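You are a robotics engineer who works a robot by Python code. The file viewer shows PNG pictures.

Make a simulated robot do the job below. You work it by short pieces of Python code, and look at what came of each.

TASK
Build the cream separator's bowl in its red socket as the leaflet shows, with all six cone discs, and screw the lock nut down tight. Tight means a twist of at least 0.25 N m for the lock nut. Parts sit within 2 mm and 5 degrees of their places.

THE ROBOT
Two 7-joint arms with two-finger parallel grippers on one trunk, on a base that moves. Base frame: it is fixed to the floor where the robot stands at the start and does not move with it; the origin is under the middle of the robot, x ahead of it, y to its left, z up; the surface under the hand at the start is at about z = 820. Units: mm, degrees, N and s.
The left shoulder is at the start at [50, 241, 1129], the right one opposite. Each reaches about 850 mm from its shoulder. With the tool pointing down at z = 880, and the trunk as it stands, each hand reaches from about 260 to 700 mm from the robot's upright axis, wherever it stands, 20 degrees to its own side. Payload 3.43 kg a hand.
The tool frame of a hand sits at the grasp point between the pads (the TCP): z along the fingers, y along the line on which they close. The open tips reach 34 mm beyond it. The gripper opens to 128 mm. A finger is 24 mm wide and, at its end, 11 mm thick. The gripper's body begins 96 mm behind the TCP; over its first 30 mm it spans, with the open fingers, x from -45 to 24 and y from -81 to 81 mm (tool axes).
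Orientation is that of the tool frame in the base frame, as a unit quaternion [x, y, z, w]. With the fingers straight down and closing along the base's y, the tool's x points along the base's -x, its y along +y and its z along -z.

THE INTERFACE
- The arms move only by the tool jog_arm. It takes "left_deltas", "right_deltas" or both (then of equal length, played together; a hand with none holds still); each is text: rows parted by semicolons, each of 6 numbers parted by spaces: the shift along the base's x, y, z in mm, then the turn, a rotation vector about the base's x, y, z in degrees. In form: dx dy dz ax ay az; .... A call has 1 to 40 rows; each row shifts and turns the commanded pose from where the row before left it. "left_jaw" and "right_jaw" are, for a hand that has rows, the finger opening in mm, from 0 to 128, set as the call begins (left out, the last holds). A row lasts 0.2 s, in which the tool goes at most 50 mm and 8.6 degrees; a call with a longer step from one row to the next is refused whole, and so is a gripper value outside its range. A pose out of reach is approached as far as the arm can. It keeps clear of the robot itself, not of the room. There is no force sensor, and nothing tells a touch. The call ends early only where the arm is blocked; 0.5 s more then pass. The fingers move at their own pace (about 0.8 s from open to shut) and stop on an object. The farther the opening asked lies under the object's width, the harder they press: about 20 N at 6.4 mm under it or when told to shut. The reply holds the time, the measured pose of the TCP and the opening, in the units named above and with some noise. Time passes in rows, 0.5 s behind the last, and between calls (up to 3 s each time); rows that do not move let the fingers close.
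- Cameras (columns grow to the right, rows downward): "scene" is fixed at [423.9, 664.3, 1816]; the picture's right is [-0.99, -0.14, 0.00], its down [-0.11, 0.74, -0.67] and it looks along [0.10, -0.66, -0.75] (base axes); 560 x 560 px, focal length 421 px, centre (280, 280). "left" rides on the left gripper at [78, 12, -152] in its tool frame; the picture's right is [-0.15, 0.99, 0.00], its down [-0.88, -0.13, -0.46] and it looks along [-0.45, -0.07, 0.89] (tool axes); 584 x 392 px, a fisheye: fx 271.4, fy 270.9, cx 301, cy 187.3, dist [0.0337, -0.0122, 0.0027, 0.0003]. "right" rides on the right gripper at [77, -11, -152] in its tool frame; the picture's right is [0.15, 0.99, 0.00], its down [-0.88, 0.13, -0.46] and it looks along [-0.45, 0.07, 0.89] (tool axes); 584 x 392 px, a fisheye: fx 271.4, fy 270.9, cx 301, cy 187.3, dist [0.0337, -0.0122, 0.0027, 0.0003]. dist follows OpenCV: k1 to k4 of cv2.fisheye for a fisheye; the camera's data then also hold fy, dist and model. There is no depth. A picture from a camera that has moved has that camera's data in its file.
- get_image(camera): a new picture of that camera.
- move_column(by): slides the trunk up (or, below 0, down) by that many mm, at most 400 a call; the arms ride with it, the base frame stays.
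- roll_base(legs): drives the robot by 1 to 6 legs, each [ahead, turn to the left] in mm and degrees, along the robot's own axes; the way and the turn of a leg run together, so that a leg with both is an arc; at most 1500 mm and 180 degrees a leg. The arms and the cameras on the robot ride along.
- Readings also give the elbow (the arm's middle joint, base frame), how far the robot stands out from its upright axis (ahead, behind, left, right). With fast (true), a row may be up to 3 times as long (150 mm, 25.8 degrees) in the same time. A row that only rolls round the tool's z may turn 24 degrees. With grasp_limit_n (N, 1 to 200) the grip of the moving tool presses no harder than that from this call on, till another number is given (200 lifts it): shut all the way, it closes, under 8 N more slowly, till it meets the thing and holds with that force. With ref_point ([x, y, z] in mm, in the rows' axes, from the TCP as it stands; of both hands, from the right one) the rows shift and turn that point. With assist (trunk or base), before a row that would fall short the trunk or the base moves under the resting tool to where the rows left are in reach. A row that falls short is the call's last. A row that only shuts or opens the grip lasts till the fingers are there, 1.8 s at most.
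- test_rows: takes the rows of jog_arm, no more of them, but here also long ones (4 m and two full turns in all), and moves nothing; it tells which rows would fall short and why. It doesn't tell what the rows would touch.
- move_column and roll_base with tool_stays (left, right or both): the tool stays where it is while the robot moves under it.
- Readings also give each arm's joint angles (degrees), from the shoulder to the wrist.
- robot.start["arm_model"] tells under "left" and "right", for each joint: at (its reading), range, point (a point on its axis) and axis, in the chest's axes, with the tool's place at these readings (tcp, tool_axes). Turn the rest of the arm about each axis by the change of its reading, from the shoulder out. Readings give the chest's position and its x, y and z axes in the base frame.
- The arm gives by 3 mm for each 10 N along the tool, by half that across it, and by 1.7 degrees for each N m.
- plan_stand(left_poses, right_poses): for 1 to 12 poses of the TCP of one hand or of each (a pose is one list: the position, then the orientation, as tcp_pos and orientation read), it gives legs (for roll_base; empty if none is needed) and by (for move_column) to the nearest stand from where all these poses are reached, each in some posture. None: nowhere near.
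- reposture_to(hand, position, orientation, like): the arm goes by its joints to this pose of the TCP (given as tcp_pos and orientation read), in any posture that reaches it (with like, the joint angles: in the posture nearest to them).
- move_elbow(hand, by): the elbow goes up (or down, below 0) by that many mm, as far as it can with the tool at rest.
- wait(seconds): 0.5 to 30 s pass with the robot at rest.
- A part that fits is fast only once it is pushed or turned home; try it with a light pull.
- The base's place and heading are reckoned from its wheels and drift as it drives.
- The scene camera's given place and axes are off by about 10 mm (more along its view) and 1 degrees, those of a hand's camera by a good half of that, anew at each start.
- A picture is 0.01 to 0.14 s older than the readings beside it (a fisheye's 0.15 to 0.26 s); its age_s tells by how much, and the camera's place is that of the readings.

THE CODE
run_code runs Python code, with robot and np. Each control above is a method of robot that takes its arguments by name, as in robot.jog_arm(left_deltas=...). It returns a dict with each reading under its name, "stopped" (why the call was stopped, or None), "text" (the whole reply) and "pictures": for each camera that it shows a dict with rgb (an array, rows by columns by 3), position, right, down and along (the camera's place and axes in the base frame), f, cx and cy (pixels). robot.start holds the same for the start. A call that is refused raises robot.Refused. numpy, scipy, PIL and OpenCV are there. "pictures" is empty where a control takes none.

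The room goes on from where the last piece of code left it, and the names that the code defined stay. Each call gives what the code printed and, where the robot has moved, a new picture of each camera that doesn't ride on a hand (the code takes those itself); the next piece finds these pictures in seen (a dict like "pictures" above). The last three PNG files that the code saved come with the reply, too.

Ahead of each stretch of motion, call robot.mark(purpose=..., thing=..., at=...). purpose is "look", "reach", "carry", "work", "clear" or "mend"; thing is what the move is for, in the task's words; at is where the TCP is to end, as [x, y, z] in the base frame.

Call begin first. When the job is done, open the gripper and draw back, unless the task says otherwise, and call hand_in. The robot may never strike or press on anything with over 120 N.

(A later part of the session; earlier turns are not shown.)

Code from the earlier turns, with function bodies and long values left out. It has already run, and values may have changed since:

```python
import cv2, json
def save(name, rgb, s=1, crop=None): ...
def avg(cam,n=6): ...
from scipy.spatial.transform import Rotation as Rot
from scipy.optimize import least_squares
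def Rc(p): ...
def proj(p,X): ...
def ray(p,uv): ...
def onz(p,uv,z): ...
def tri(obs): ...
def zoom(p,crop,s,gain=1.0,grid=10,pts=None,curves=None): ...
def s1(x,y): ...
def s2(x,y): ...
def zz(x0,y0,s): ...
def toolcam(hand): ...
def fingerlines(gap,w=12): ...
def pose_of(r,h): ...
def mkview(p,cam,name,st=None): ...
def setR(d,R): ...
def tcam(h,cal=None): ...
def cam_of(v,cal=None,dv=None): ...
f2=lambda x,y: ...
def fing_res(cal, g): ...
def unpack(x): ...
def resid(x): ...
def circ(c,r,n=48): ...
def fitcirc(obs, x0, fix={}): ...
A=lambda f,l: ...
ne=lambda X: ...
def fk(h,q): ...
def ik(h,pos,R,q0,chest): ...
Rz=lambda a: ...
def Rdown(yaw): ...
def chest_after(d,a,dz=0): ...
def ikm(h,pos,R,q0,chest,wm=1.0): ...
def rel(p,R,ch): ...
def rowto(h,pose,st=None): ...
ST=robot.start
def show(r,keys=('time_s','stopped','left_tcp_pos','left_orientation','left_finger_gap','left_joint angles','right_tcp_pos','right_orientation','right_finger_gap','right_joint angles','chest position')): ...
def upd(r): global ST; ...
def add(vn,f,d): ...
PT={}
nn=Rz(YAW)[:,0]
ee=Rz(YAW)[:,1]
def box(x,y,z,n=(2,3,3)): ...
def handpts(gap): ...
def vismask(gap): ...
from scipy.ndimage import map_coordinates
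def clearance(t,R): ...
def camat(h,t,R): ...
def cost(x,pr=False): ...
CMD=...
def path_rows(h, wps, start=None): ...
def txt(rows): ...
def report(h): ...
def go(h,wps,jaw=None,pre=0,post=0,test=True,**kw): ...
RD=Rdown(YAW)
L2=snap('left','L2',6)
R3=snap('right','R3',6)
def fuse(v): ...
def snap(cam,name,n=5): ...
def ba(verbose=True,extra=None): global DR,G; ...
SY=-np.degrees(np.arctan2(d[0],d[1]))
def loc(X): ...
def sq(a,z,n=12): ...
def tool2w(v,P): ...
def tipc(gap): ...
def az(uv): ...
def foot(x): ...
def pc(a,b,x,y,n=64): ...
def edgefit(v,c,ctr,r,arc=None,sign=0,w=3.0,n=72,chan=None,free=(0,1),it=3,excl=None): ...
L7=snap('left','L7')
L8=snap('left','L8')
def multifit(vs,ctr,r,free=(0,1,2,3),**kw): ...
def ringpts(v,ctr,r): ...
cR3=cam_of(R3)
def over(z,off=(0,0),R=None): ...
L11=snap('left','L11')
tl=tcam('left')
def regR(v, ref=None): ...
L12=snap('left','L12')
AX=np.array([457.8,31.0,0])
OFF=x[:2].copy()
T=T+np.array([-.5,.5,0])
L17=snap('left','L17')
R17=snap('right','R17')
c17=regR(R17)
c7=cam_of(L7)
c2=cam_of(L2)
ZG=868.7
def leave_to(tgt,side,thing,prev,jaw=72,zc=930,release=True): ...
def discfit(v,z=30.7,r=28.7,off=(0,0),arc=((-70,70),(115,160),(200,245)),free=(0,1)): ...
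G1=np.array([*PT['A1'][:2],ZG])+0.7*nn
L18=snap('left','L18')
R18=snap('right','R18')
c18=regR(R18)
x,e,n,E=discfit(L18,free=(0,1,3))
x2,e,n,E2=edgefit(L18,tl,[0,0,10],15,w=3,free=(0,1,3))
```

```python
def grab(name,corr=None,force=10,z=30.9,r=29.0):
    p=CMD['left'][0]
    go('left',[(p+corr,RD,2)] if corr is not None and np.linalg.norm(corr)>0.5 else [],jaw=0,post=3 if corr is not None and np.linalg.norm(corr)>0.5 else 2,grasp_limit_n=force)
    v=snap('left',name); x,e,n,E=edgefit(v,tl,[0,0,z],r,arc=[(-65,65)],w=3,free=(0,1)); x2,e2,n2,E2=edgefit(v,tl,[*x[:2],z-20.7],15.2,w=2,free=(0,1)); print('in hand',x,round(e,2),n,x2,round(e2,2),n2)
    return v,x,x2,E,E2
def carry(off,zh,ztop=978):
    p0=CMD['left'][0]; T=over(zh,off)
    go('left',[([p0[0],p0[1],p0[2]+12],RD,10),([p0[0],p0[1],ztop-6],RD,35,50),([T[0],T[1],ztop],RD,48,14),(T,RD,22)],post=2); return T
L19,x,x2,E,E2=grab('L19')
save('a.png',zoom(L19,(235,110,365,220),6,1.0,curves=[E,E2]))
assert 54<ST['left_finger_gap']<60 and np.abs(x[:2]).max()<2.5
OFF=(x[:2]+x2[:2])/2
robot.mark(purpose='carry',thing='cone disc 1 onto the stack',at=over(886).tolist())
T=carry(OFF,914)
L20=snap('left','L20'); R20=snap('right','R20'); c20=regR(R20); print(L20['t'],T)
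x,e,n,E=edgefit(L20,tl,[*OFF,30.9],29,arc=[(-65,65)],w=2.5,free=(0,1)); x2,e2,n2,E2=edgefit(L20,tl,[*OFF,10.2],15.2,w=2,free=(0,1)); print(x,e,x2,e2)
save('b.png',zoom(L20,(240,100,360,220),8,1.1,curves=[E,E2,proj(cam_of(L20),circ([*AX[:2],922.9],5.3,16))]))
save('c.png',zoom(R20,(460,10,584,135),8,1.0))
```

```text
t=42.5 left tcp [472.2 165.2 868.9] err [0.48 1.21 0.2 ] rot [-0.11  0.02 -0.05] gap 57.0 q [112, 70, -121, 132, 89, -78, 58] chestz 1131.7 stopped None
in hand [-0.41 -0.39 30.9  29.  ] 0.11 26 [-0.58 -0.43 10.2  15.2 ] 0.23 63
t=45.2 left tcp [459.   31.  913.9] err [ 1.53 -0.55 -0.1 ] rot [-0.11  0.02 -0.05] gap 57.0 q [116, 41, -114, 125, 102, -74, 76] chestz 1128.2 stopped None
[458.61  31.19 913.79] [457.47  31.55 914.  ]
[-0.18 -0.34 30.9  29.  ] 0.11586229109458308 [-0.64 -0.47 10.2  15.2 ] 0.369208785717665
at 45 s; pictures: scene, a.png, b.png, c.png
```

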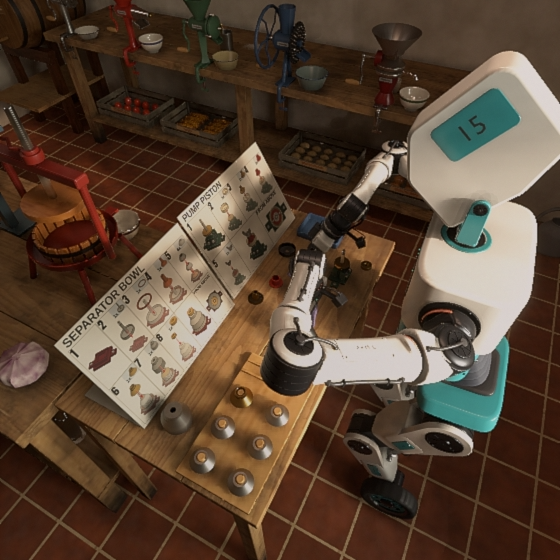

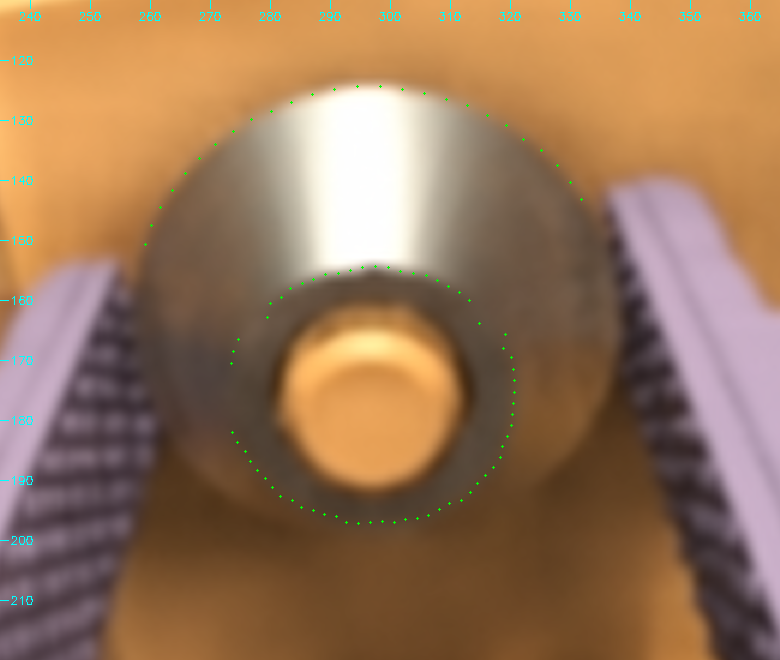

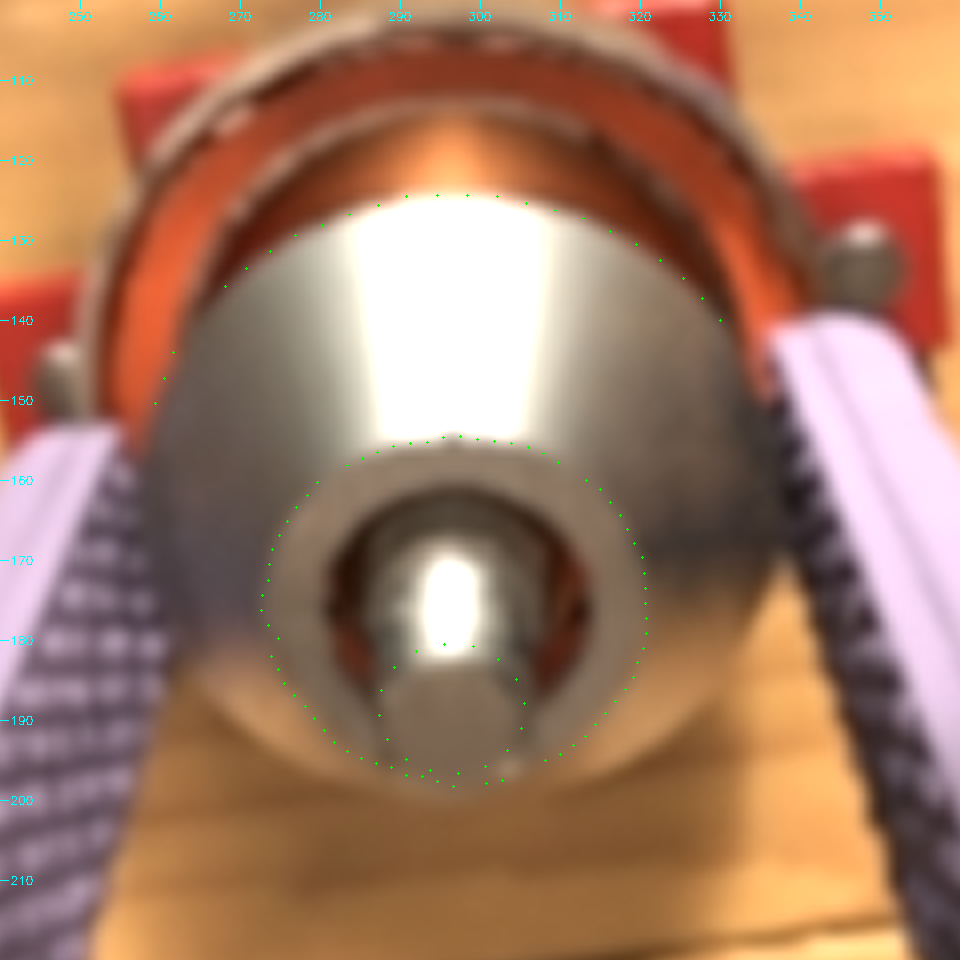

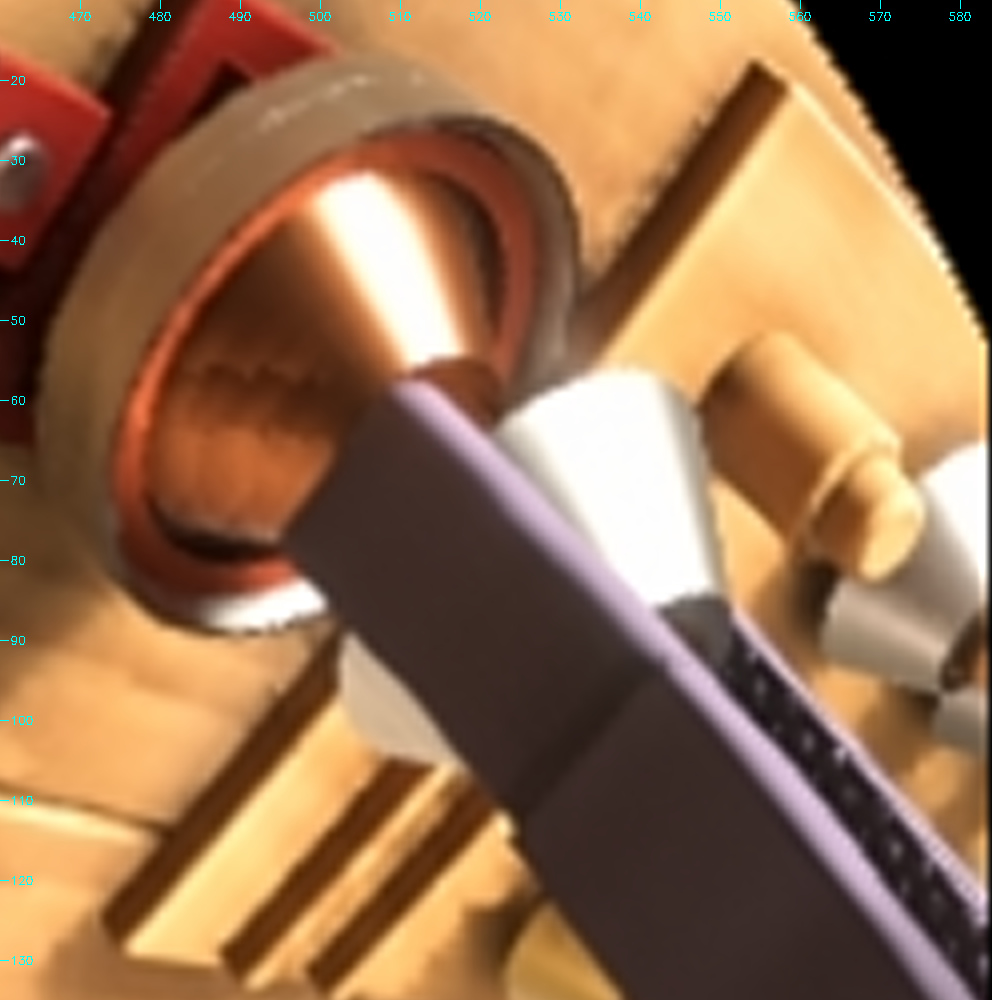

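```python
def chanred(v):
    if 'red' not in v:
        I=v['frgb']; v['red']=cv2.GaussianBlur(((I[...,0]-I[...,1])/(I[...,0]+I[...,1]+25)).astype(np.float32),(0,0),0.6)
    return v['red']
def sp(n_,e_,z): return np.r_[(np.array([457.3,31.5,0])+Rz(SY)@[n_,e_,0])[:2],z]
FEAT=[sp(-33,33,826),sp(-33,-33,826),sp(-11,56,824),sp(-11,-56,824)]
def regL(v,ref,feat=FEAT,half=5):
    cr=cam_of(ref); v.pop('dv',None); c=cam_of(v); st=0.2; P=[];U=[];Q=[]
    for F in feat:
        def samp(w,cam,h):
            g=np.arange(-h,h+1e-6,st); X,Y=np.meshgrid(g,g); uv=proj(cam,F+np.c_[X.ravel(),Y.ravel(),0*X.ravel()]@Rz(SY).T)
            return map_coordinates(chanred(w),[uv[:,1],uv[:,0]],order=1).reshape(X.shape).astype(np.float32)
        m=cv2.matchTemplate(samp(v,c,half+3.6),samp(ref,cr,half),cv2.TM_CCOEFF_NORMED); _,mx,_,l=cv2.minMaxLoc(m)
        d=(np.array(l)*st-3.6); Q.append((round(mx,2),d.round(1).tolist()))
        if mx>0.85: P.append(F); U.append(proj(c,F+Rz(SY)@[d[0],d[1],0])[0])
    P=np.array(P);U=np.array(U)
    s=least_squares(lambda d:np.r_[(proj(cam_of(v,dv=d),P)-U).ravel()/.3,d/[1,1,.4,.12,.12,.12]],np.zeros(6),loss='soft_l1')
    v['dv']=s.x; return Q
def w2tool(v,P):
    dv=v.get('dv',np.zeros(6)); return (np.atleast_2d(P)-v['t']-dv[:3])@(Rot.from_rotvec(np.radians(dv[3:])).as_matrix()@v['Rt'])
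REF=L17; REF['dv']=np.zeros(6)
for v,uv in((L8,(296.3,205.8)),(L11,(296,215.75)),(L12,(297.3,216.1)),(L17,(297.6,195.6)),(L20,(296.6,191.7))):
    if v is not REF: print(regL(v,REF),v['dv'])
    print('   ',v['name'],onz(cam_of(v),uv,922.9),v['t']+v['dv'][:3]-v['cmd'][0],v['t']+v['dv'][:3]-v['rd'][0])
save('b.png',np.hstack([zoom(L17,(275,160,320,210),12,1.5),zoom(L20,(275,160,320,210),12,1.5)]))
```

```text
[(1.0, [0.0, 0.2]), (1.0, [-0.2, 0.2]), (1.0, [-0.4, 0.4]), (1.0, [0.0, 0.2])] [ 0.05 -0.3  -0.06  0.   -0.01 -0.03]
    L8 [[457.34  30.8  922.9 ]] [-0.57 -0.98  2.35] [ 0.12 -0.3   0.05]
[(1.0, [0.2, -0.4]), (1.0, [0.2, -0.6]), (1.0, [-0.2, -0.4]), (1.0, [0.0, -0.8])] [ 0.12  0.47 -0.16  0.02 -0.02 -0.01]
    L11 [[457.9   30.92 922.9 ]] [-1.17  0.45  0.08] [-0.36  0.49  0.58]
[(1.0, [0.6, 0.6]), (1.0, [0.8, 0.6]), (1.0, [0.6, 0.6]), (1.0, [0.4, 0.4])] [-0.72 -0.33 -0.06 -0.01  0.    0.02]
    L12 [[457.57  30.96 922.9 ]] [-0.73 -0.66  0.42] [-1.3   0.1   0.22]
    L17 [[457.6   30.87 922.9 ]] [-0.5  -0.66  1.68] [-0.56 -0.29  0.18]
[(1.0, [1.2, 0.4]), (1.0, [0.8, 0.2]), (1.0, [1.2, 0.6]), (1.0, [1.0, 0.0])] [-0.99  0.05 -0.29 -0.01  0.01  0.05]
    L20 [[458.49  30.28 922.9 ]] [ 0.15 -0.31 -0.5 ] [-1.39  0.24 -0.4 ]
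at 45 s; pictures: b.png
```

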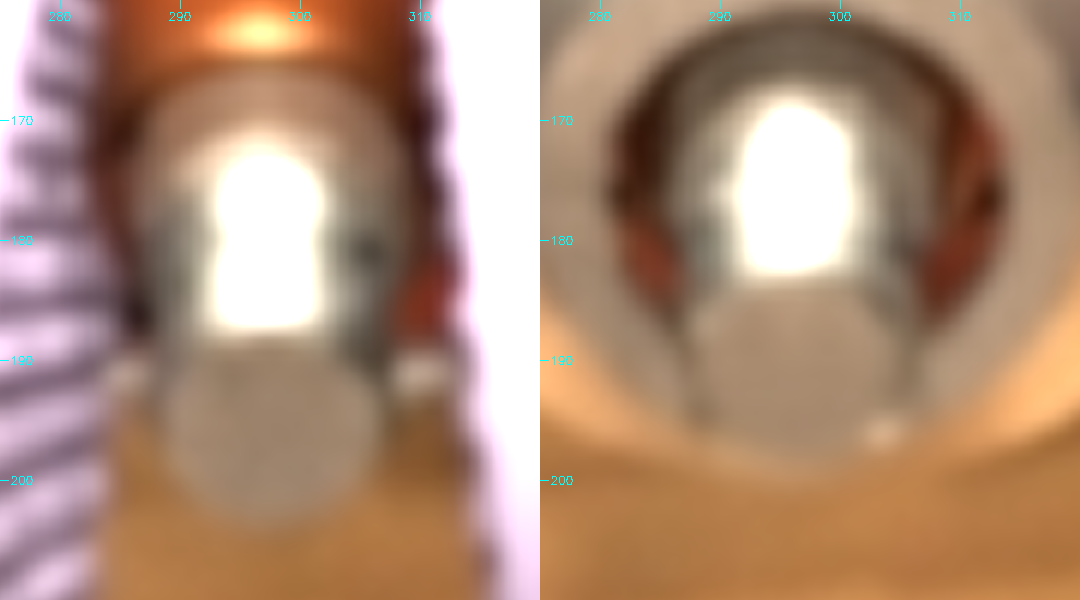

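```python
AX=np.array([457.7,30.85,0])
def misalign(v,hole,z):
    a=w2tool(v,[AX[0],AX[1],z])[0]; d=a[:2]-hole[:2]; w=v['Rt']@[d[0],d[1],0]; w[2]=0; print('axis in tool',a,'hole',hole[:2],'move',w); return w
w=misalign(L20,np.array([-.55,-.43]),900)
T=T+w
go('left',[([T[0],T[1],910],RD,4,1),([T[0],T[1],898],RD,6),([T[0],T[1],886.3],RD,8)],post=1)
L21=snap('left','L21'); print(regL(L21,REF,FEAT[:2])); x,e,n,E=edgefit(L21,tl,[*OFF,30.9],29,arc=[(-65,65)],w=2.5,free=(0,1)); x2,e2,n2,E2=edgefit(L21,tl,[*OFF,10.2],15.2,w=2,free=(0,1)); print(x,e,x2,e2)
save('b.png',zoom(L21,(235,100,365,230),7,1.1,curves=[E,E2]))
```

```text
axis in tool [-0.22 -0.33 13.5 ] hole [-0.55 -0.43] move [-0.28  0.2   0.  ]
t=46.7 left tcp [457.   30.  886.5] err [-0.18 -1.75  0.2 ] rot [-0.11  0.02 -0.05] gap 57.0 q [112, 40, -116, 125, 98, -71, 77] chestz 1128.2 stopped None
[(1.0, [0.0, 0.2]), (1.0, [0.2, 0.2])]
[-0.06 -0.62 30.9  29.  ] 0.2532115376426966 [-0.66 -0.36 10.2  15.2 ] 0.4800716251654332
at 47 s; pictures: scene, b.png
```

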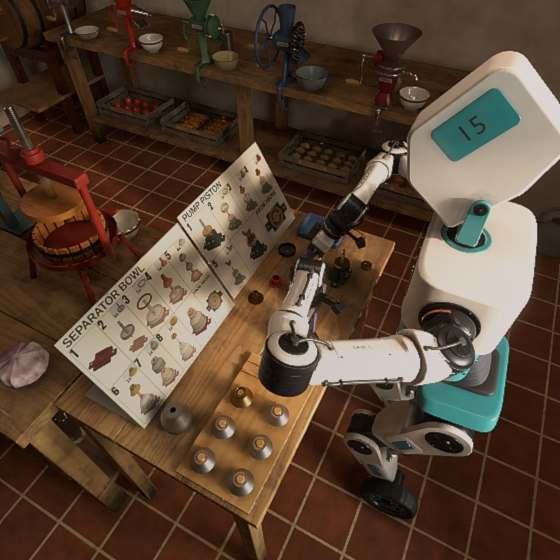

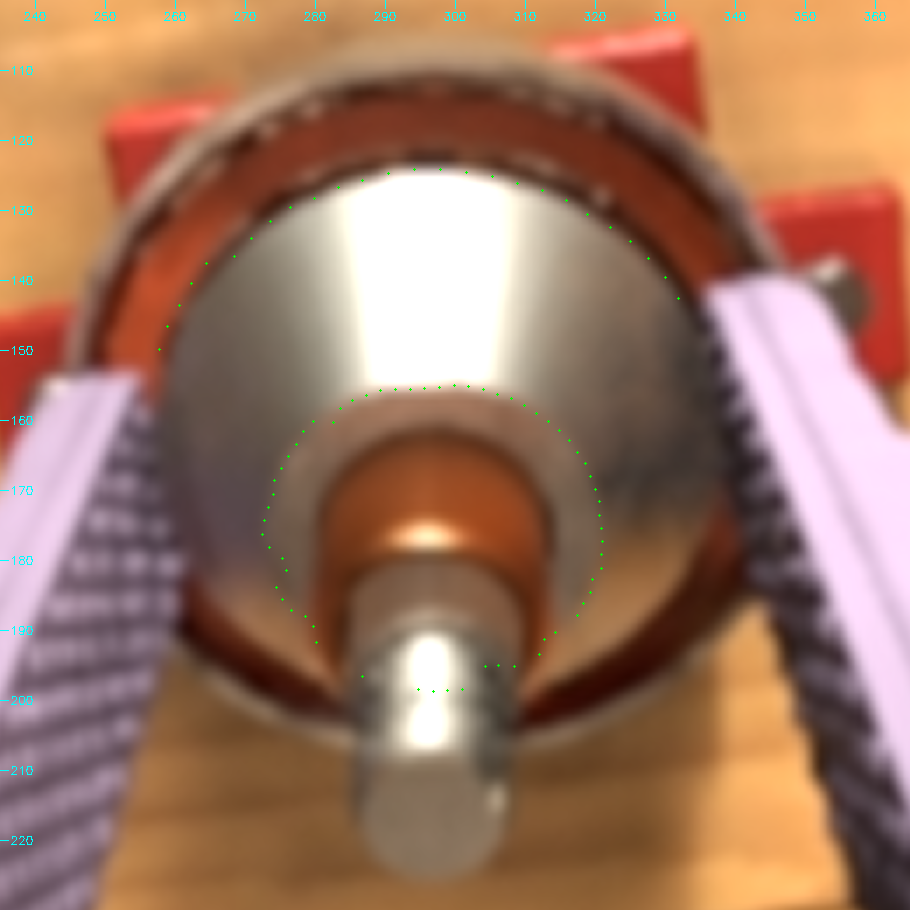

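```python
def release(prev,jaw=72):
    robot.mark(purpose='clear',thing=prev,at=CMD['left'][0].tolist()); go('left',[],jaw=jaw,post=1)
def stack_top(v,z0,r=15.2):
    c=regR(v); x,e,n,E=edgefit(v,c,[*AX[:2],z0],r,arc=[(190,300)],w=3,free=(2,)); return x[2],e,n,E,c
release('cone disc 1')
G2=np.array([*PT['A2'][:2],ZG])+1.0*nn
leave_to(G2,-1,'cone disc 2',None,release=False)
L22=snap('left','L22'); R22=snap('right','R22')
x,e,n,E=discfit(L22,r=29); print(x,e,n)
save('b.png',zoom(L22,(225,100,375,220),5,1.0,curves=[E]))
z,e,n,E,c=stack_top(R22,868); print(z,e,n); z2,e,n,E2,c=stack_top(R18,865,14); print('distr',z2,e,n)
save('c.png',np.hstack([zoom(R18,(465,15,550,105),9,1.0,curves=[E2]),zoom(R22,(465,15,550,105),9,1.0,curves=[E])]))
```

```text
t=47.5 left tcp [457.   30.  886.3] err [-0.18 -1.75  0.  ] rot [-0.11  0.02 -0.05] gap 72.1 q [112, 40, -116, 125, 98, -71, 77] chestz 1128.2 stopped None
t=50.2 left tcp [500.5 244.4 869.1] err [0.47 0.48 0.4 ] rot [-0.11  0.02 -0.05] gap 72.1 q [114, 85, -120, 126, 88, -84, 38] chestz 1130.5 stopped None
[ 0.65 -0.12 30.7  29.  ] 0.15540719481135412 44
866.9739029299047 0.005087883761193866 23
distr 862.3215668720466 0.12666881141708874 23
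at 50 s; pictures: scene, b.png, c.png
```

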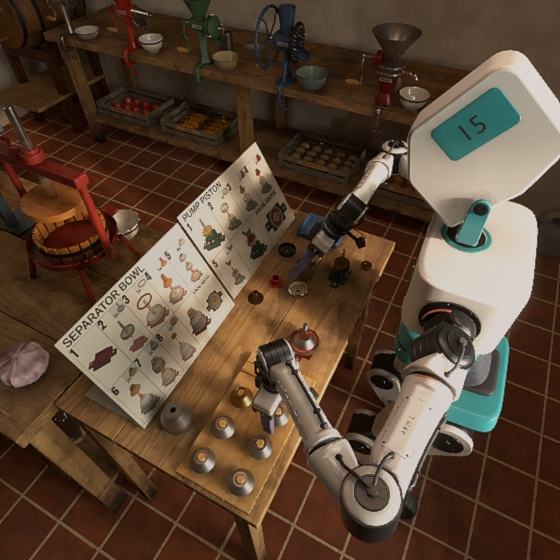

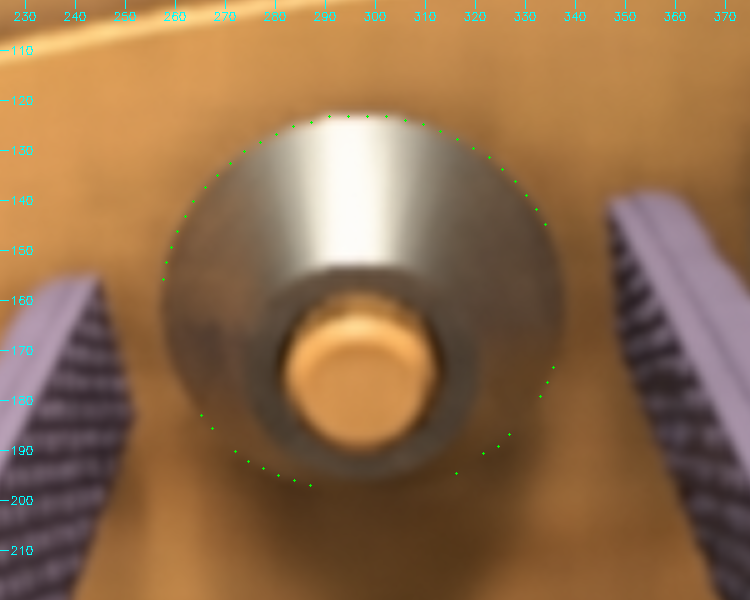

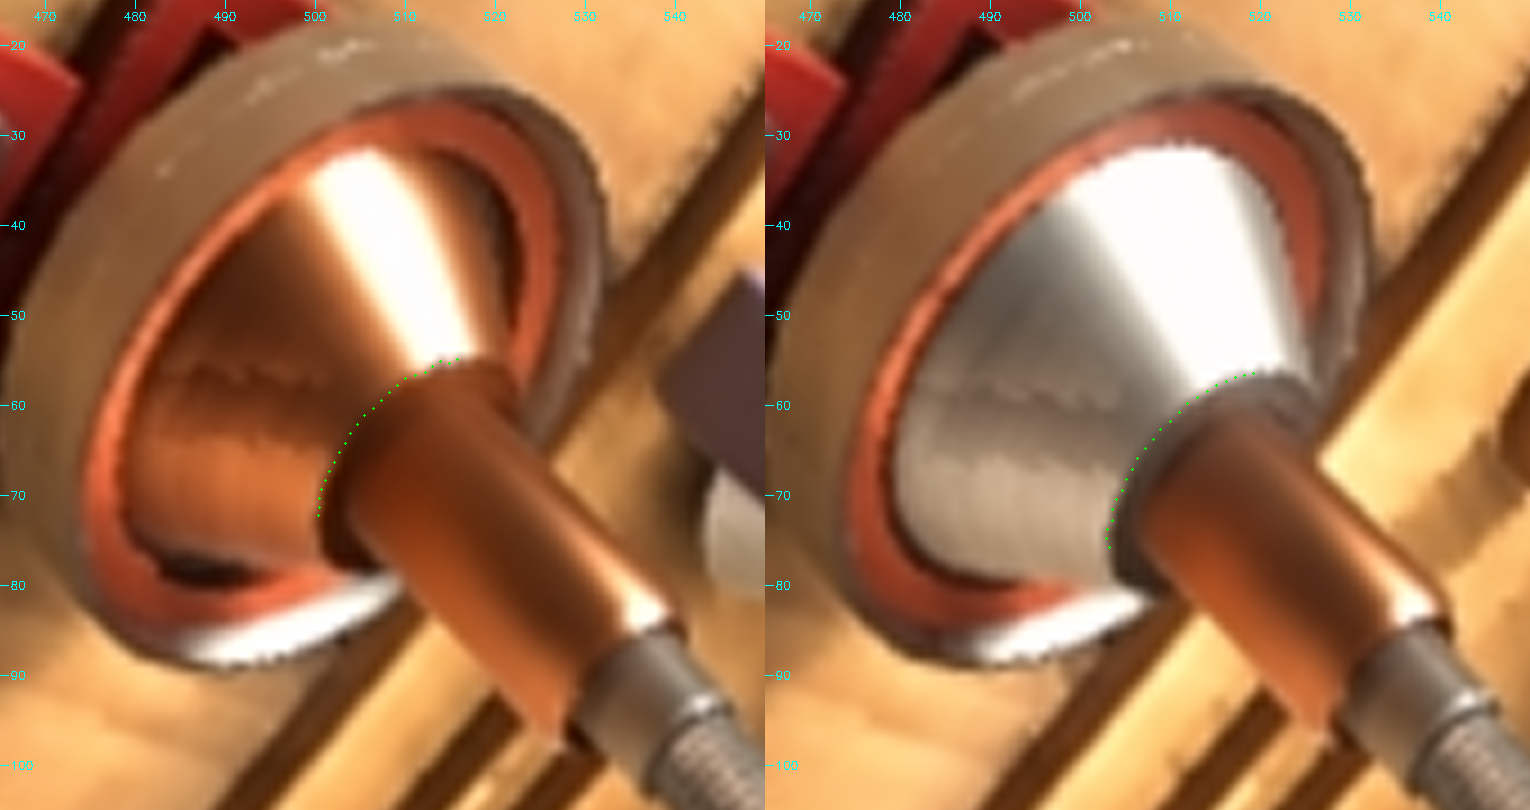

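```python
TOPS=[867.0]
def do_disc(k,nxt,side,nxtname,jaw=72,zg=None):
    v,x,x2,E,E2=grab(f'Lg{k}')
    ims=[zoom(v,(235,110,365,220),4.5,1.0,curves=[E,E2],grid=0)]
    assert 54<ST['left_finger_gap']<60 and np.abs(x[:2]).max()<2.5 and np.abs(x[:2]-x2[:2]).max()<1.0
    OFF=(x[:2]+x2[:2])/2; zr=max(886.3,TOPS[-1]+3.7+10.2+1.5)
    robot.mark(purpose='carry',thing=f'cone disc {k} onto the stack',at=over(zr).tolist())
    T=carry(OFF,914)
    v=snap('left',f'Lh{k}'); Q=regL(v,REF); print(Q)
    x,e,n,E=edgefit(v,tl,[*OFF,30.9],29,arc=[(-65,65)],w=2.5,free=(0,1)); x2,e2,n2,E2=edgefit(v,tl,[*OFF,10.2],15.2,arc=[(-130,130)],w=2,free=(0,1)); print(x,round(e,2),x2,round(e2,2))
    ims.append(zoom(v,(235,110,365,220),4.5,1.0,curves=[E,E2],grid=0)); save('a.png',np.hstack(ims))
    assert np.abs(x[:2]-OFF).max()<1.0 and np.abs(x2[:2]-OFF).max()<1.0
    w=misalign(v,(OFF+x2[:2])/2,900); assert np.linalg.norm(w)<2.5
    T=T+w
    go('left',[([T[0],T[1],910],RD,4,1),([T[0],T[1],max(898,zr+2)],RD,6),([T[0],T[1],zr],RD,8)],post=1)
    v=snap('left',f'Lp{k}'); x3,e,n,E=edgefit(v,tl,[*OFF,30.9],29,arc=[(-65,65)],w=2.5,free=(0,1)); print('before release',x3)
    ims.append(zoom(v,(235,110,365,220),4.5,1.0,curves=[E],grid=0)); save('a.png',np.hstack(ims))
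    assert np.abs(x3[:2]-x[:2]).max()<1.2 and abs(ST['left_tcp_pos'][2]-zr)<2
    release(f'cone disc {k}')
    leave_to(nxt,side,nxtname,None,release=False,zc=max(930,zr+38),jaw=jaw)
    v=snap('left',f'Ln{k}'); r=snap('right',f'Rn{k}')
    x,e,n,E=discfit(v,r=29); print('next',x,e,n)
    z,e,n,E2,c=stack_top(r,TOPS[-1]+3.7); TOPS.append(z); print('tops',np.round(TOPS,1),e,n)
    save('b.png',np.hstack([zoom(v,(225,100,375,220),5,1.0,curves=[E]),zoom(r,(465,15,565,115),6,1.0,curves=[E2])]))
    return x
gp=lambda k: np.array([*PT[k][:2],ZG])+0.6*nn
xn=do_disc(2,gp('A3'),-1,'cone disc 3')
```

```text
t=51.8 left tcp [500.4 244.5 868.9] err [0.37 0.58 0.2 ] rot [-0.11  0.02 -0.05] gap 56.8 q [114, 85, -120, 126, 88, -83, 38] chestz 1130.5 stopped None
in hand [ 0.21 -0.32 30.9  29.  ] 0.13 26 [ 0.1 -0.4 10.2 15.2] 0.25 66
t=54.9 left tcp [458.1  30.5 913.1] err [ 0.14 -0.64 -0.9 ] rot [-0.11  0.02 -0.05] gap 56.8 q [115, 41, -114, 125, 102, -74, 76] chestz 1131.0 stopped None
[(1.0, [-0.2, 0.2]), (1.0, [-0.4, 0.0]), (1.0, [-0.4, 0.2]), (1.0, [0.0, -0.2])]
[ 0.28 -0.26 30.9  29.  ] 0.15 [ 0.21 -0.39 10.2  15.2 ] 0.34
axis in tool [-0.53 -0.38 13.77] hole [ 0.18 -0.37] move [ 0.67 -0.24  0.  ]
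t=56.3 left tcp [459.9  31.4 885.6] err [ 1.26  0.5  -0.7 ] rot [-0.11  0.02 -0.05] gap 56.8 q [112, 40, -116, 125, 97, -72, 77] chestz 1131.0 stopped None
before release [ 0.2  -0.26 30.9  29.  ]
t=56.8 left tcp [459.8  31.4 885.6] err [ 1.16  0.5  -0.7 ] rot [-0.13 -0.09 -0.17] gap 72.2 q [112, 40, -116, 125, 97, -72, 77] chestz 1131.0 stopped None
t=59.9 left tcp [527.7 325.3 867.5] err [ 0.29  0.68 -1.2 ] rot [-0.11  0.02 -0.05] gap 72.2 q [113, 93, -117, 116, 87, -87, 20] chestz 1129.9 stopped None
next [-0.34 -0.77 30.7  29.  ] 0.12235033652268378 43
tops [867. 871.] 0.3436003348025532 23
at 60 s; pictures: scene, a.png, b.png
```

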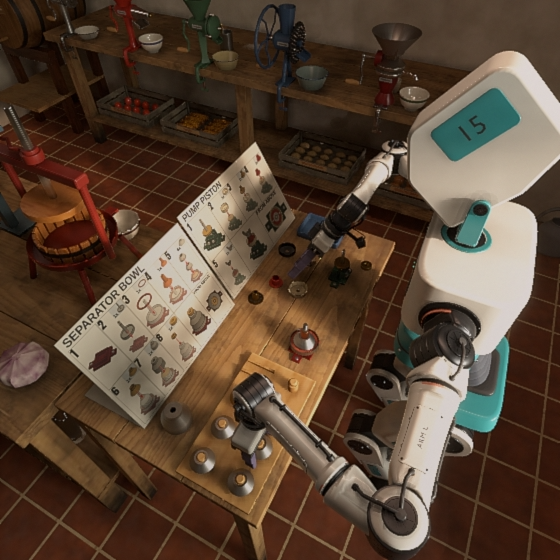

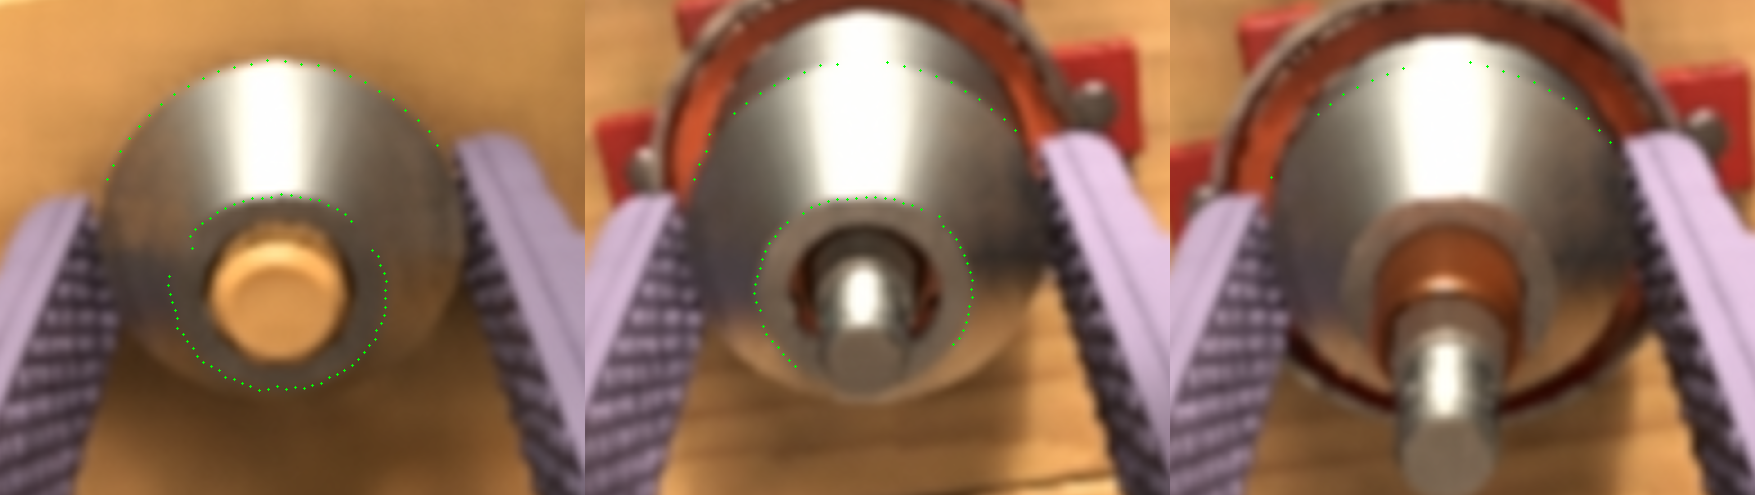

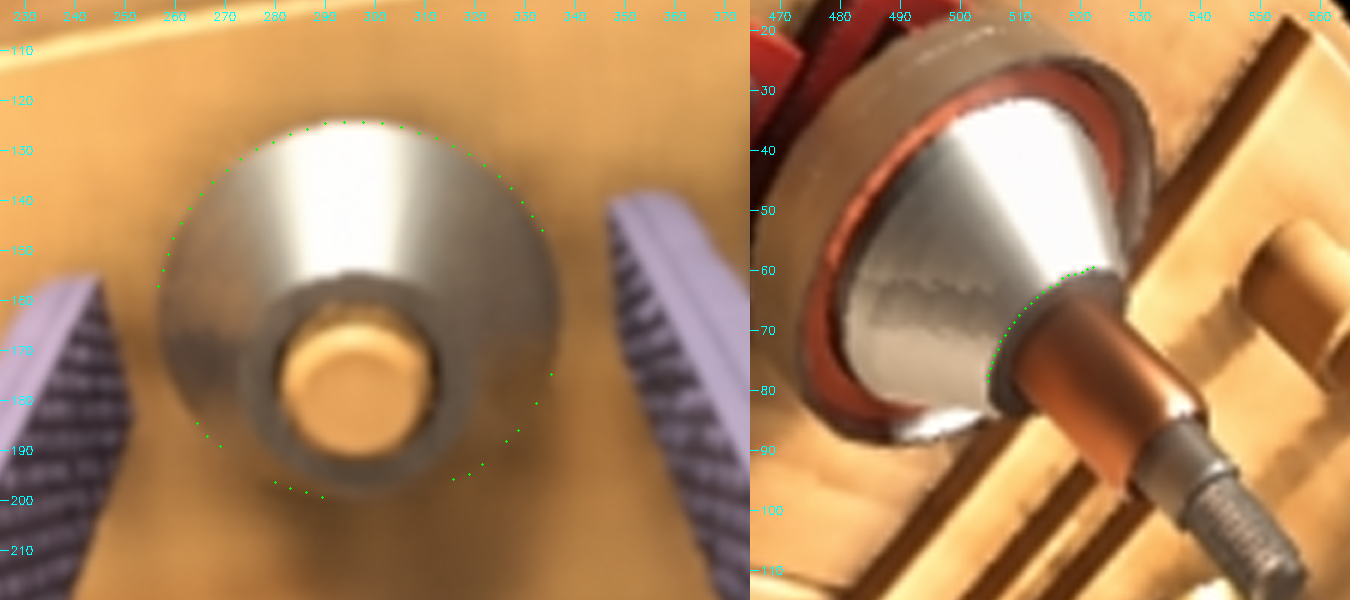

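```python
xn=do_disc(3,gp('A4'),-1,'cone disc 4')
```

```text
t=61.5 left tcp [528.2 325.7 868. ] err [ 0.79  1.08 -0.7 ] rot [-0.11  0.02 -0.05] gap 57.4 q [113, 93, -117, 116, 87, -87, 20] chestz 1129.9 stopped None
in hand [ 0.04 -0.48 30.9  29.  ] 0.12 26 [-0.18 -0.43 10.2  15.2 ] 0.24 65
t=64.8 left tcp [459.5  31.4 913.9] err [ 1.71  0.1  -0.1 ] rot [-0.11  0.02 -0.05] gap 57.4 q [115, 41, -113, 125, 102, -74, 76] chestz 1130.7 stopped None
[(1.0, [1.0, 0.8]), (1.0, [0.8, 0.4]), (1.0, [1.0, 0.6]), (1.0, [1.0, 0.2])]
[-0.05 -0.28 30.9  29.  ] 0.14 [-0.02 -0.6  10.2  15.2 ] 0.25
axis in tool [ 0.07  0.42 13.98] hole [-0.05 -0.53] move [0.2  0.94 0.  ]
t=66.2 left tcp [459.9  31.7 886.1] err [ 1.91 -0.54 -0.27] rot [-0.11  0.02 -0.17] gap 57.4 q [112, 41, -115, 125, 97, -72, 77] chestz 1130.7 stopped None
before release [ 2.13 -1.16 30.9  29.  ]
Traceback (most recent call last):
  File "code55", line 1, in <module>
    xn=do_disc(3,gp('A4'),-1,'cone disc 4')
  File "code54", line 19, in do_disc
    assert np.abs(x3[:2]-x[:2]).max()<1.2 and abs(ST['left_tcp_pos'][2]-zr)<2
           ^^^^^^^^^^^^^^^^^^^^^^^^^^^^^^^^^^^^^^^^^^^^^^^^^^^^^^^^^^^^^^^^^^
AssertionError
at 66 s; pictures: scene, a.png
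```

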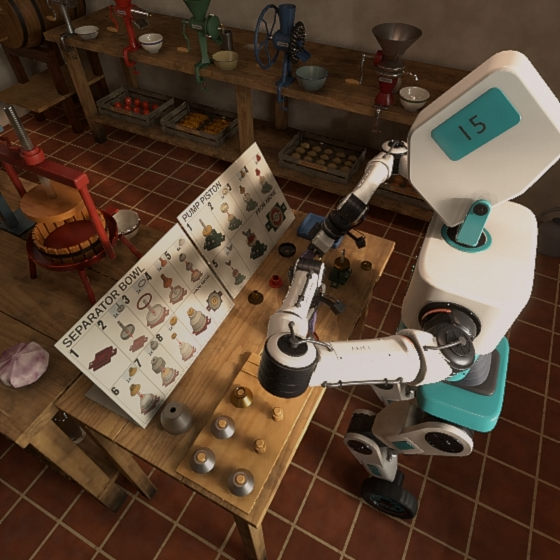

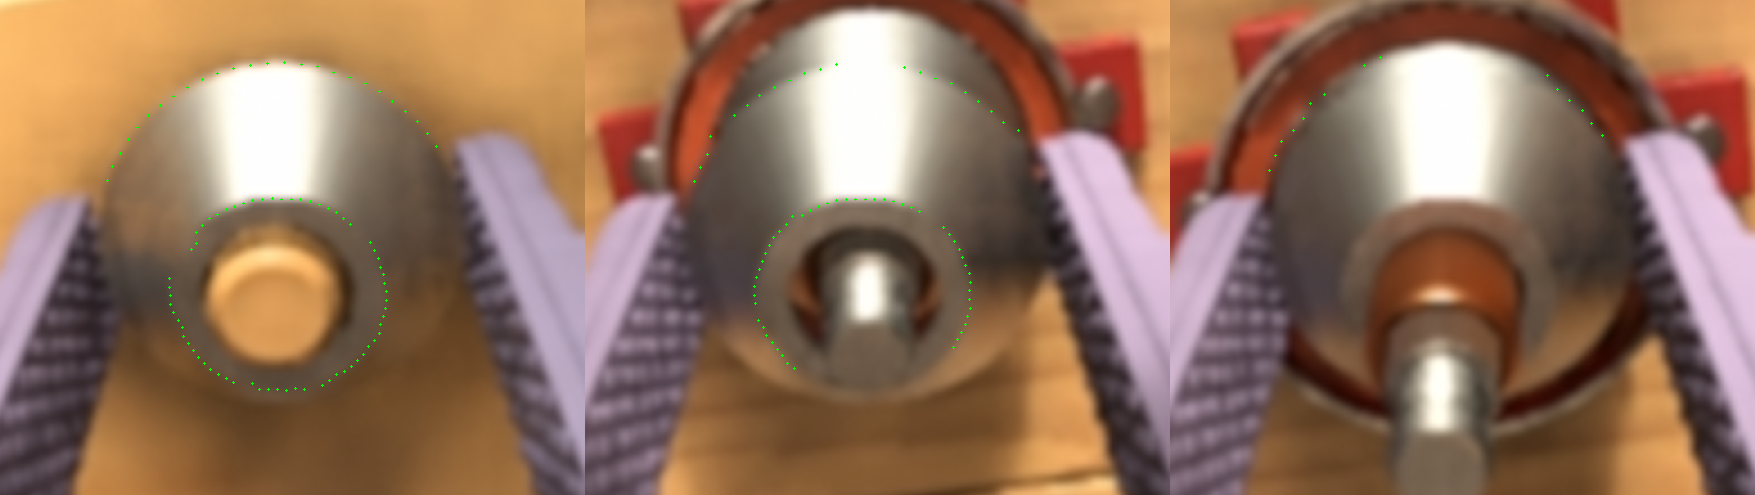

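```python
def finish_disc(k,nxt,side,nxtname,zr,jaw=72):
    release(f'cone disc {k}')
    leave_to(nxt,side,nxtname,None,release=False,zc=max(930,zr+38),jaw=jaw)
    v=snap('left',f'Ln{k}'); r=snap('right',f'Rn{k}')
    x,e,n,E=discfit(v,r=29); print('next',x,e,n)
    z,e,n,E2,c=stack_top(r,TOPS[-1]+3.7); TOPS.append(z); print('tops',np.round(TOPS,1),e,n)
    save('b.png',np.hstack([zoom(v,(225,100,375,220),5,1.0,curves=[E]),zoom(r,(465,15,565,115),6,1.0,curves=[E2])]))
    return x
def do_disc(k,nxt,side,nxtname,jaw=72):
    v,x,x2,E,E2=grab(f'Lg{k}')
    ims=[zoom(v,(235,110,365,220),4.5,1.0,curves=[E,E2],grid=0)]
    assert 54<ST['left_finger_gap']<60 and np.abs(x[:2]).max()<2.5 and np.abs(x[:2]-x2[:2]).max()<1.0
    OFF=(x[:2]+x2[:2])/2; zr=max(886.3,TOPS[-1]+3.7+10.2+1.5)
    robot.mark(purpose='carry',thing=f'cone disc {k} onto the stack',at=over(zr).tolist())
    T=carry(OFF,914)
    v=snap('left',f'Lh{k}'); Q=regL(v,REF); print(Q)
    x2,e2,n2,E2=edgefit(v,tl,[*OFF,10.2],15.2,arc=[(-130,130)],w=2,free=(0,1)); print(x2,round(e2,2))
    ims.append(zoom(v,(235,110,365,220),4.5,1.0,curves=[E2],grid=0)); save('a.png',np.hstack(ims))
    assert np.abs(x2[:2]-OFF).max()<1.0
    w=misalign(v,(OFF+x2[:2])/2,900); assert np.linalg.norm(w)<2.5
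    T=T+0.7*w
    go('left',[([T[0],T[1],910],RD,4,1),([T[0],T[1],max(898,zr+2)],RD,6),([T[0],T[1],zr],RD,8)],post=1)
    v=snap('left',f'Lp{k}'); x3,e,n,E=edgefit(v,tl,[*OFF,10.2],15.2,arc=[(-110,110)],w=2.5,free=(0,1)); print('before release',x3)
    ims.append(zoom(v,(235,110,365,220),4.5,1.0,curves=[E],grid=0)); save('a.png',np.hstack(ims))
    assert np.abs(x3[:2]-x2[:2]).max()<1.2 and abs(ST['left_tcp_pos'][2]-zr)<2
    return finish_disc(k,nxt,side,nxtname,zr,jaw)
xn=finish_disc(3,gp('A4'),-1,'cone disc 4',886.4)
```

```text
t=67.0 left tcp [459.9  31.8 886. ] err [ 1.91 -0.44 -0.37] rot [-0.24 -0.08 -0.17] gap 72.3 q [112, 41, -115, 125, 97, -72, 77] chestz 1130.7 stopped None
t=70.5 left tcp [555.5 405.4 868. ] err [ 0.42  0.45 -0.7 ] rot [-0.11  0.02 -0.17] gap 72.3 q [112, 96, -114, 102, 88, -88, 4] chestz 1125.1 stopped None
next [-0.17 -1.15 30.7  29.  ] 0.13096986770732405 45
tops [867.  871.  875.4] 0.2583839285098456 23
at 71 s; pictures: scene, b.png
```

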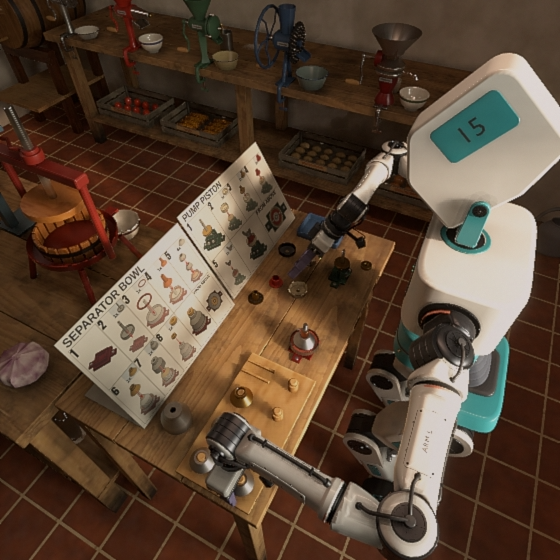

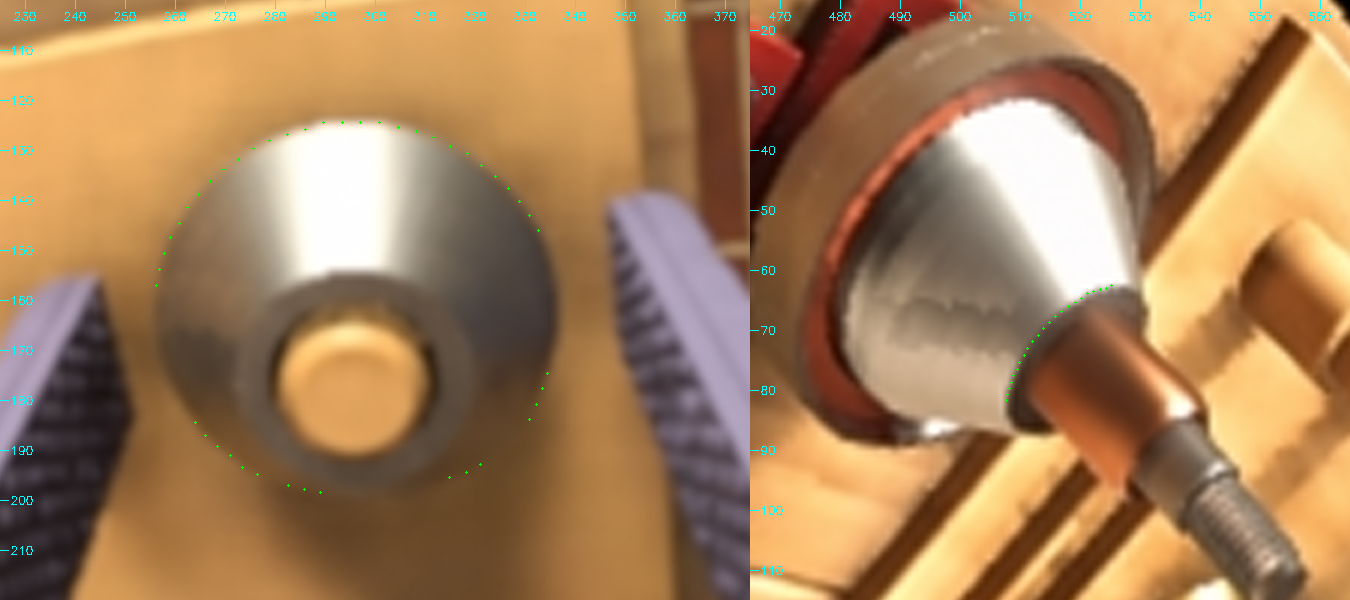

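```python
xn=do_disc(4,gp('B4')-0.3*ee,1,'cone disc 5')
```

```text
t=71.9 left tcp [555.3 405.5 868.3] err [ 0.22  0.55 -0.4 ] rot [-0.11  0.02 -0.17] gap 57.1 q [112, 96, -114, 102, 88, -88, 4] chestz 1125.1 stopped None
in hand [-0.4 -0.4 30.9 29. ] 0.13 26 [-0.64 -0.3  10.2  15.2 ] 0.28 68
t=75.7 left tcp [458.5  32.7 913.4] err [ 1.18  1.35 -0.6 ] rot [-0.11  0.02 -0.05] gap 57.1 q [109, 43, -106, 125, 100, -80, 76] chestz 1125.4 stopped None
[(0.99, [0.4, 0.6]), (1.0, [0.0, 0.2]), (1.0, [0.2, 0.6]), (1.0, [0.2, 0.2])]
[-0.53 -0.51 10.2  15.2 ] 0.37
axis in tool [-0.44 -0.84 13.91] hole [-0.53 -0.43] move [-0.22 -0.36  0.  ]
t=77.0 left tcp [458.7  32.7 890.8] err [ 1.53  1.6  -0.03] rot [-0.11  0.02 -0.17] gap 57.1 q [106, 43, -108, 125, 96, -78, 77] chestz 1125.4 stopped None
before release [-0.53 -0.42 10.2  15.2 ]
t=77.8 left tcp [458.7  32.7 890.7] err [ 1.53  1.6  -0.13] rot [-0.11  0.02 -0.17] gap 72.2 q [106, 43, -108, 125, 96, -78, 77] chestz 1125.4 stopped None
t=81.3 left tcp [649.7 373.1 868.7] err [0.58 0.69 0.  ] rot [-0.11  0.02 -0.17] gap 72.2 q [104, 76, -112, 81, 95, -82, 2] chestz 1127.1 stopped None
next [-0.66 -1.61 30.7  29.  ] 0.15029217704958336 43
tops [867.  871.  875.4 879.2] 0.12541674759846735 23
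at 81 s; pictures: scene, a.png, b.png
```

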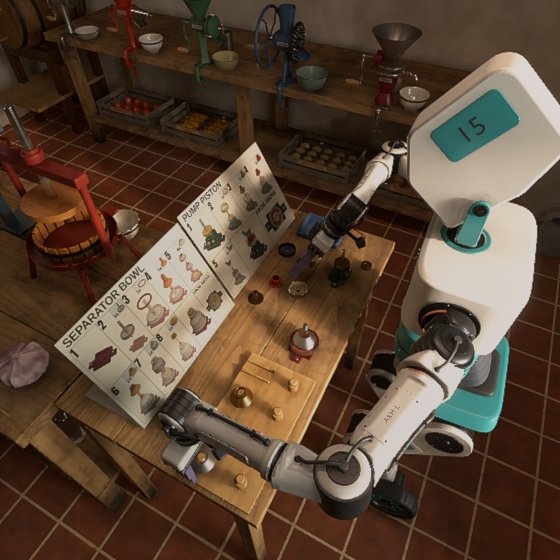

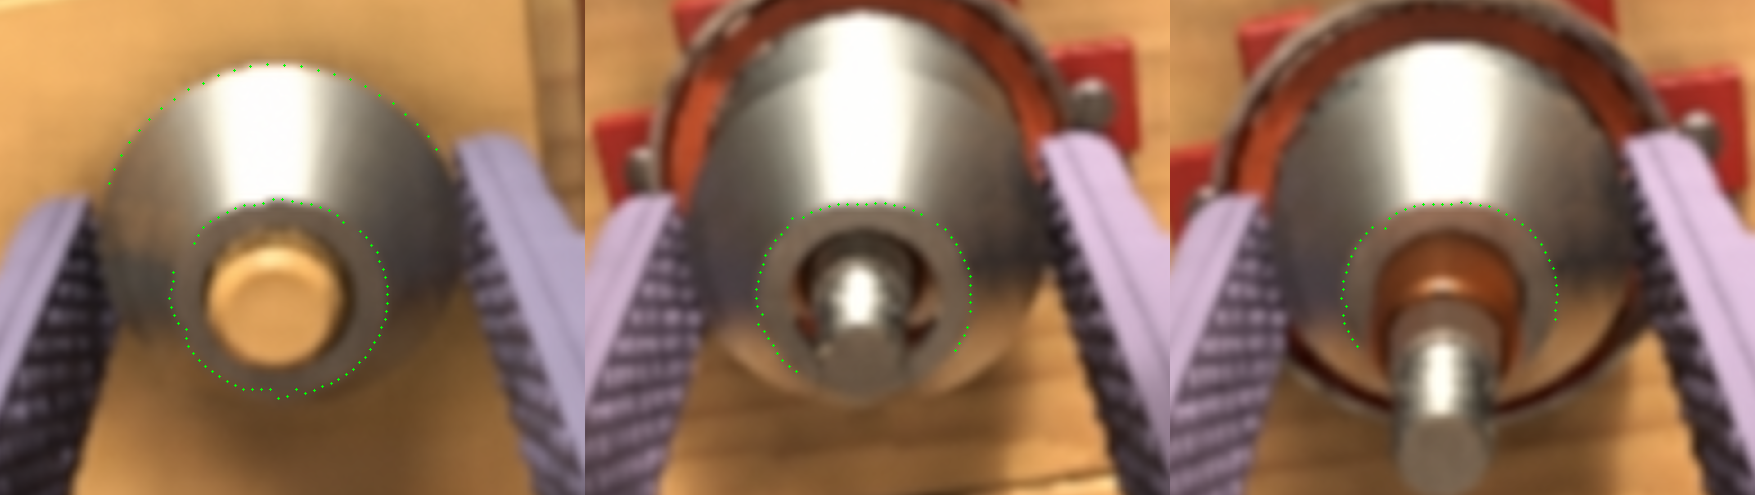

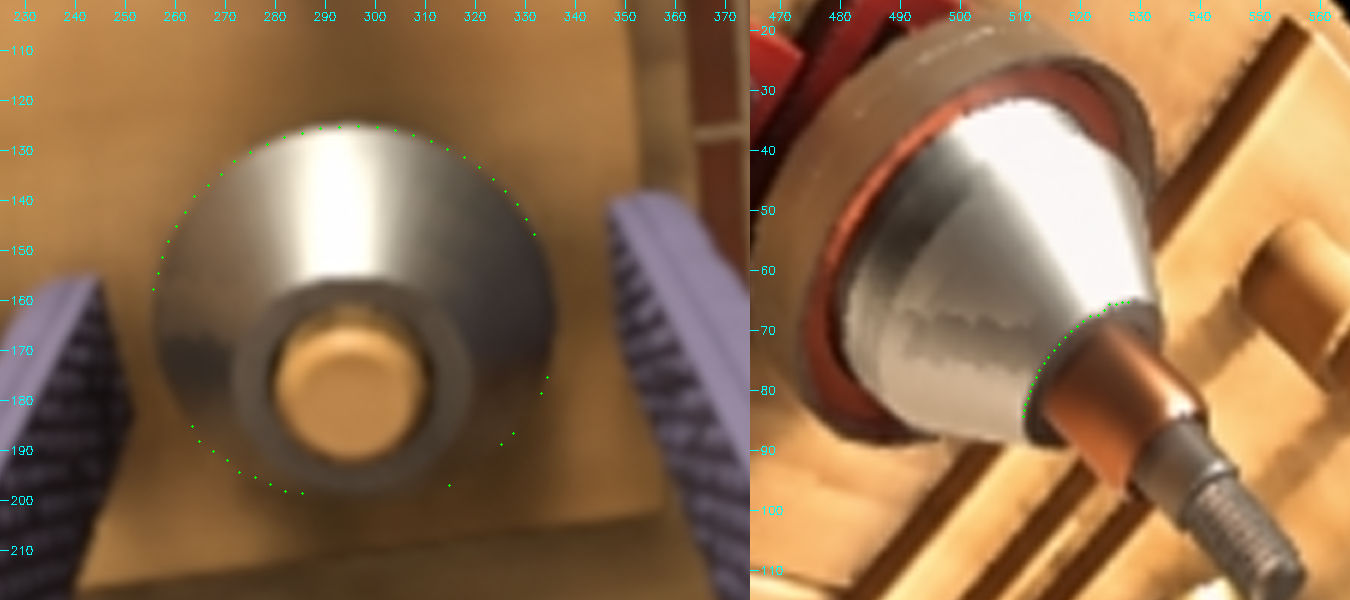

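```python
_grab=grab
def grab(name,corr=None,**kw):
    if corr is None and xn is not None:
        dy=xn[1]+0.4
        if abs(dy)>0.8: corr=dy*ee
    return _grab(name,corr,**kw)
xn=do_disc(5,gp('B3')-1.0*ee+0.3*nn,1,'cone disc 6')
```

```text
t=82.6 left tcp [650.6 372.1 868.3] err [ 1.88  0.84 -0.4 ] rot [-0.11  0.02 -0.17] gap 57.9 q [104, 76, -112, 82, 95, -82, 2] chestz 1127.1 stopped None
in hand [ 0.38  0.3  30.9  29.  ] 0.13 26 [ 0.21  0.23 10.2  15.2 ] 0.37 70
t=86.3 left tcp [459.   30.9 912.8] err [ 1.11  0.39 -1.2 ] rot [-0.11  0.02 -0.17] gap 57.1 q [110, 43, -108, 124, 100, -79, 76] chestz 1125.9 stopped None
[(1.0, [-0.2, 1.0]), (1.0, [-0.4, 0.8]), (1.0, [0.0, 1.2]), (1.0, [0.0, 0.8])]
[ 0.24 -0.3  10.2  15.2 ] 0.37
axis in tool [ 1.3  -0.1  13.45] hole [ 0.27 -0.02] move [-1.01  0.26  0.  ]
t=87.5 left tcp [458.8  31.1 893.7] err [ 1.61  0.41 -0.93] rot [-0.11  0.02 -0.17] gap 57.1 q [108, 42, -109, 125, 97, -77, 77] chestz 1126.0 stopped None
before release [ 0.24 -0.45 10.2  15.2 ]
t=88.3 left tcp [458.8  31.2 893.7] err [ 1.61  0.51 -0.93] rot [-0.11  0.02 -0.17] gap 72.1 q [108, 42, -109, 125, 97, -77, 77] chestz 1125.9 stopped None
t=91.4 left tcp [622.9 289.7 867. ] err [ 1.94 -1.03 -1.7 ] rot [-0.11  0.02 -0.17] gap 72.1 q [105, 74, -113, 96, 93, -81, 18] chestz 1128.8 stopped None
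next [ 0.75  1.15 30.7  29.  ] 0.22650562920224224 43
tops [867.  871.  875.4 879.2 883. ] 0.23444135519375667 23
at 91 s; pictures: scene, a.png, b.png
```

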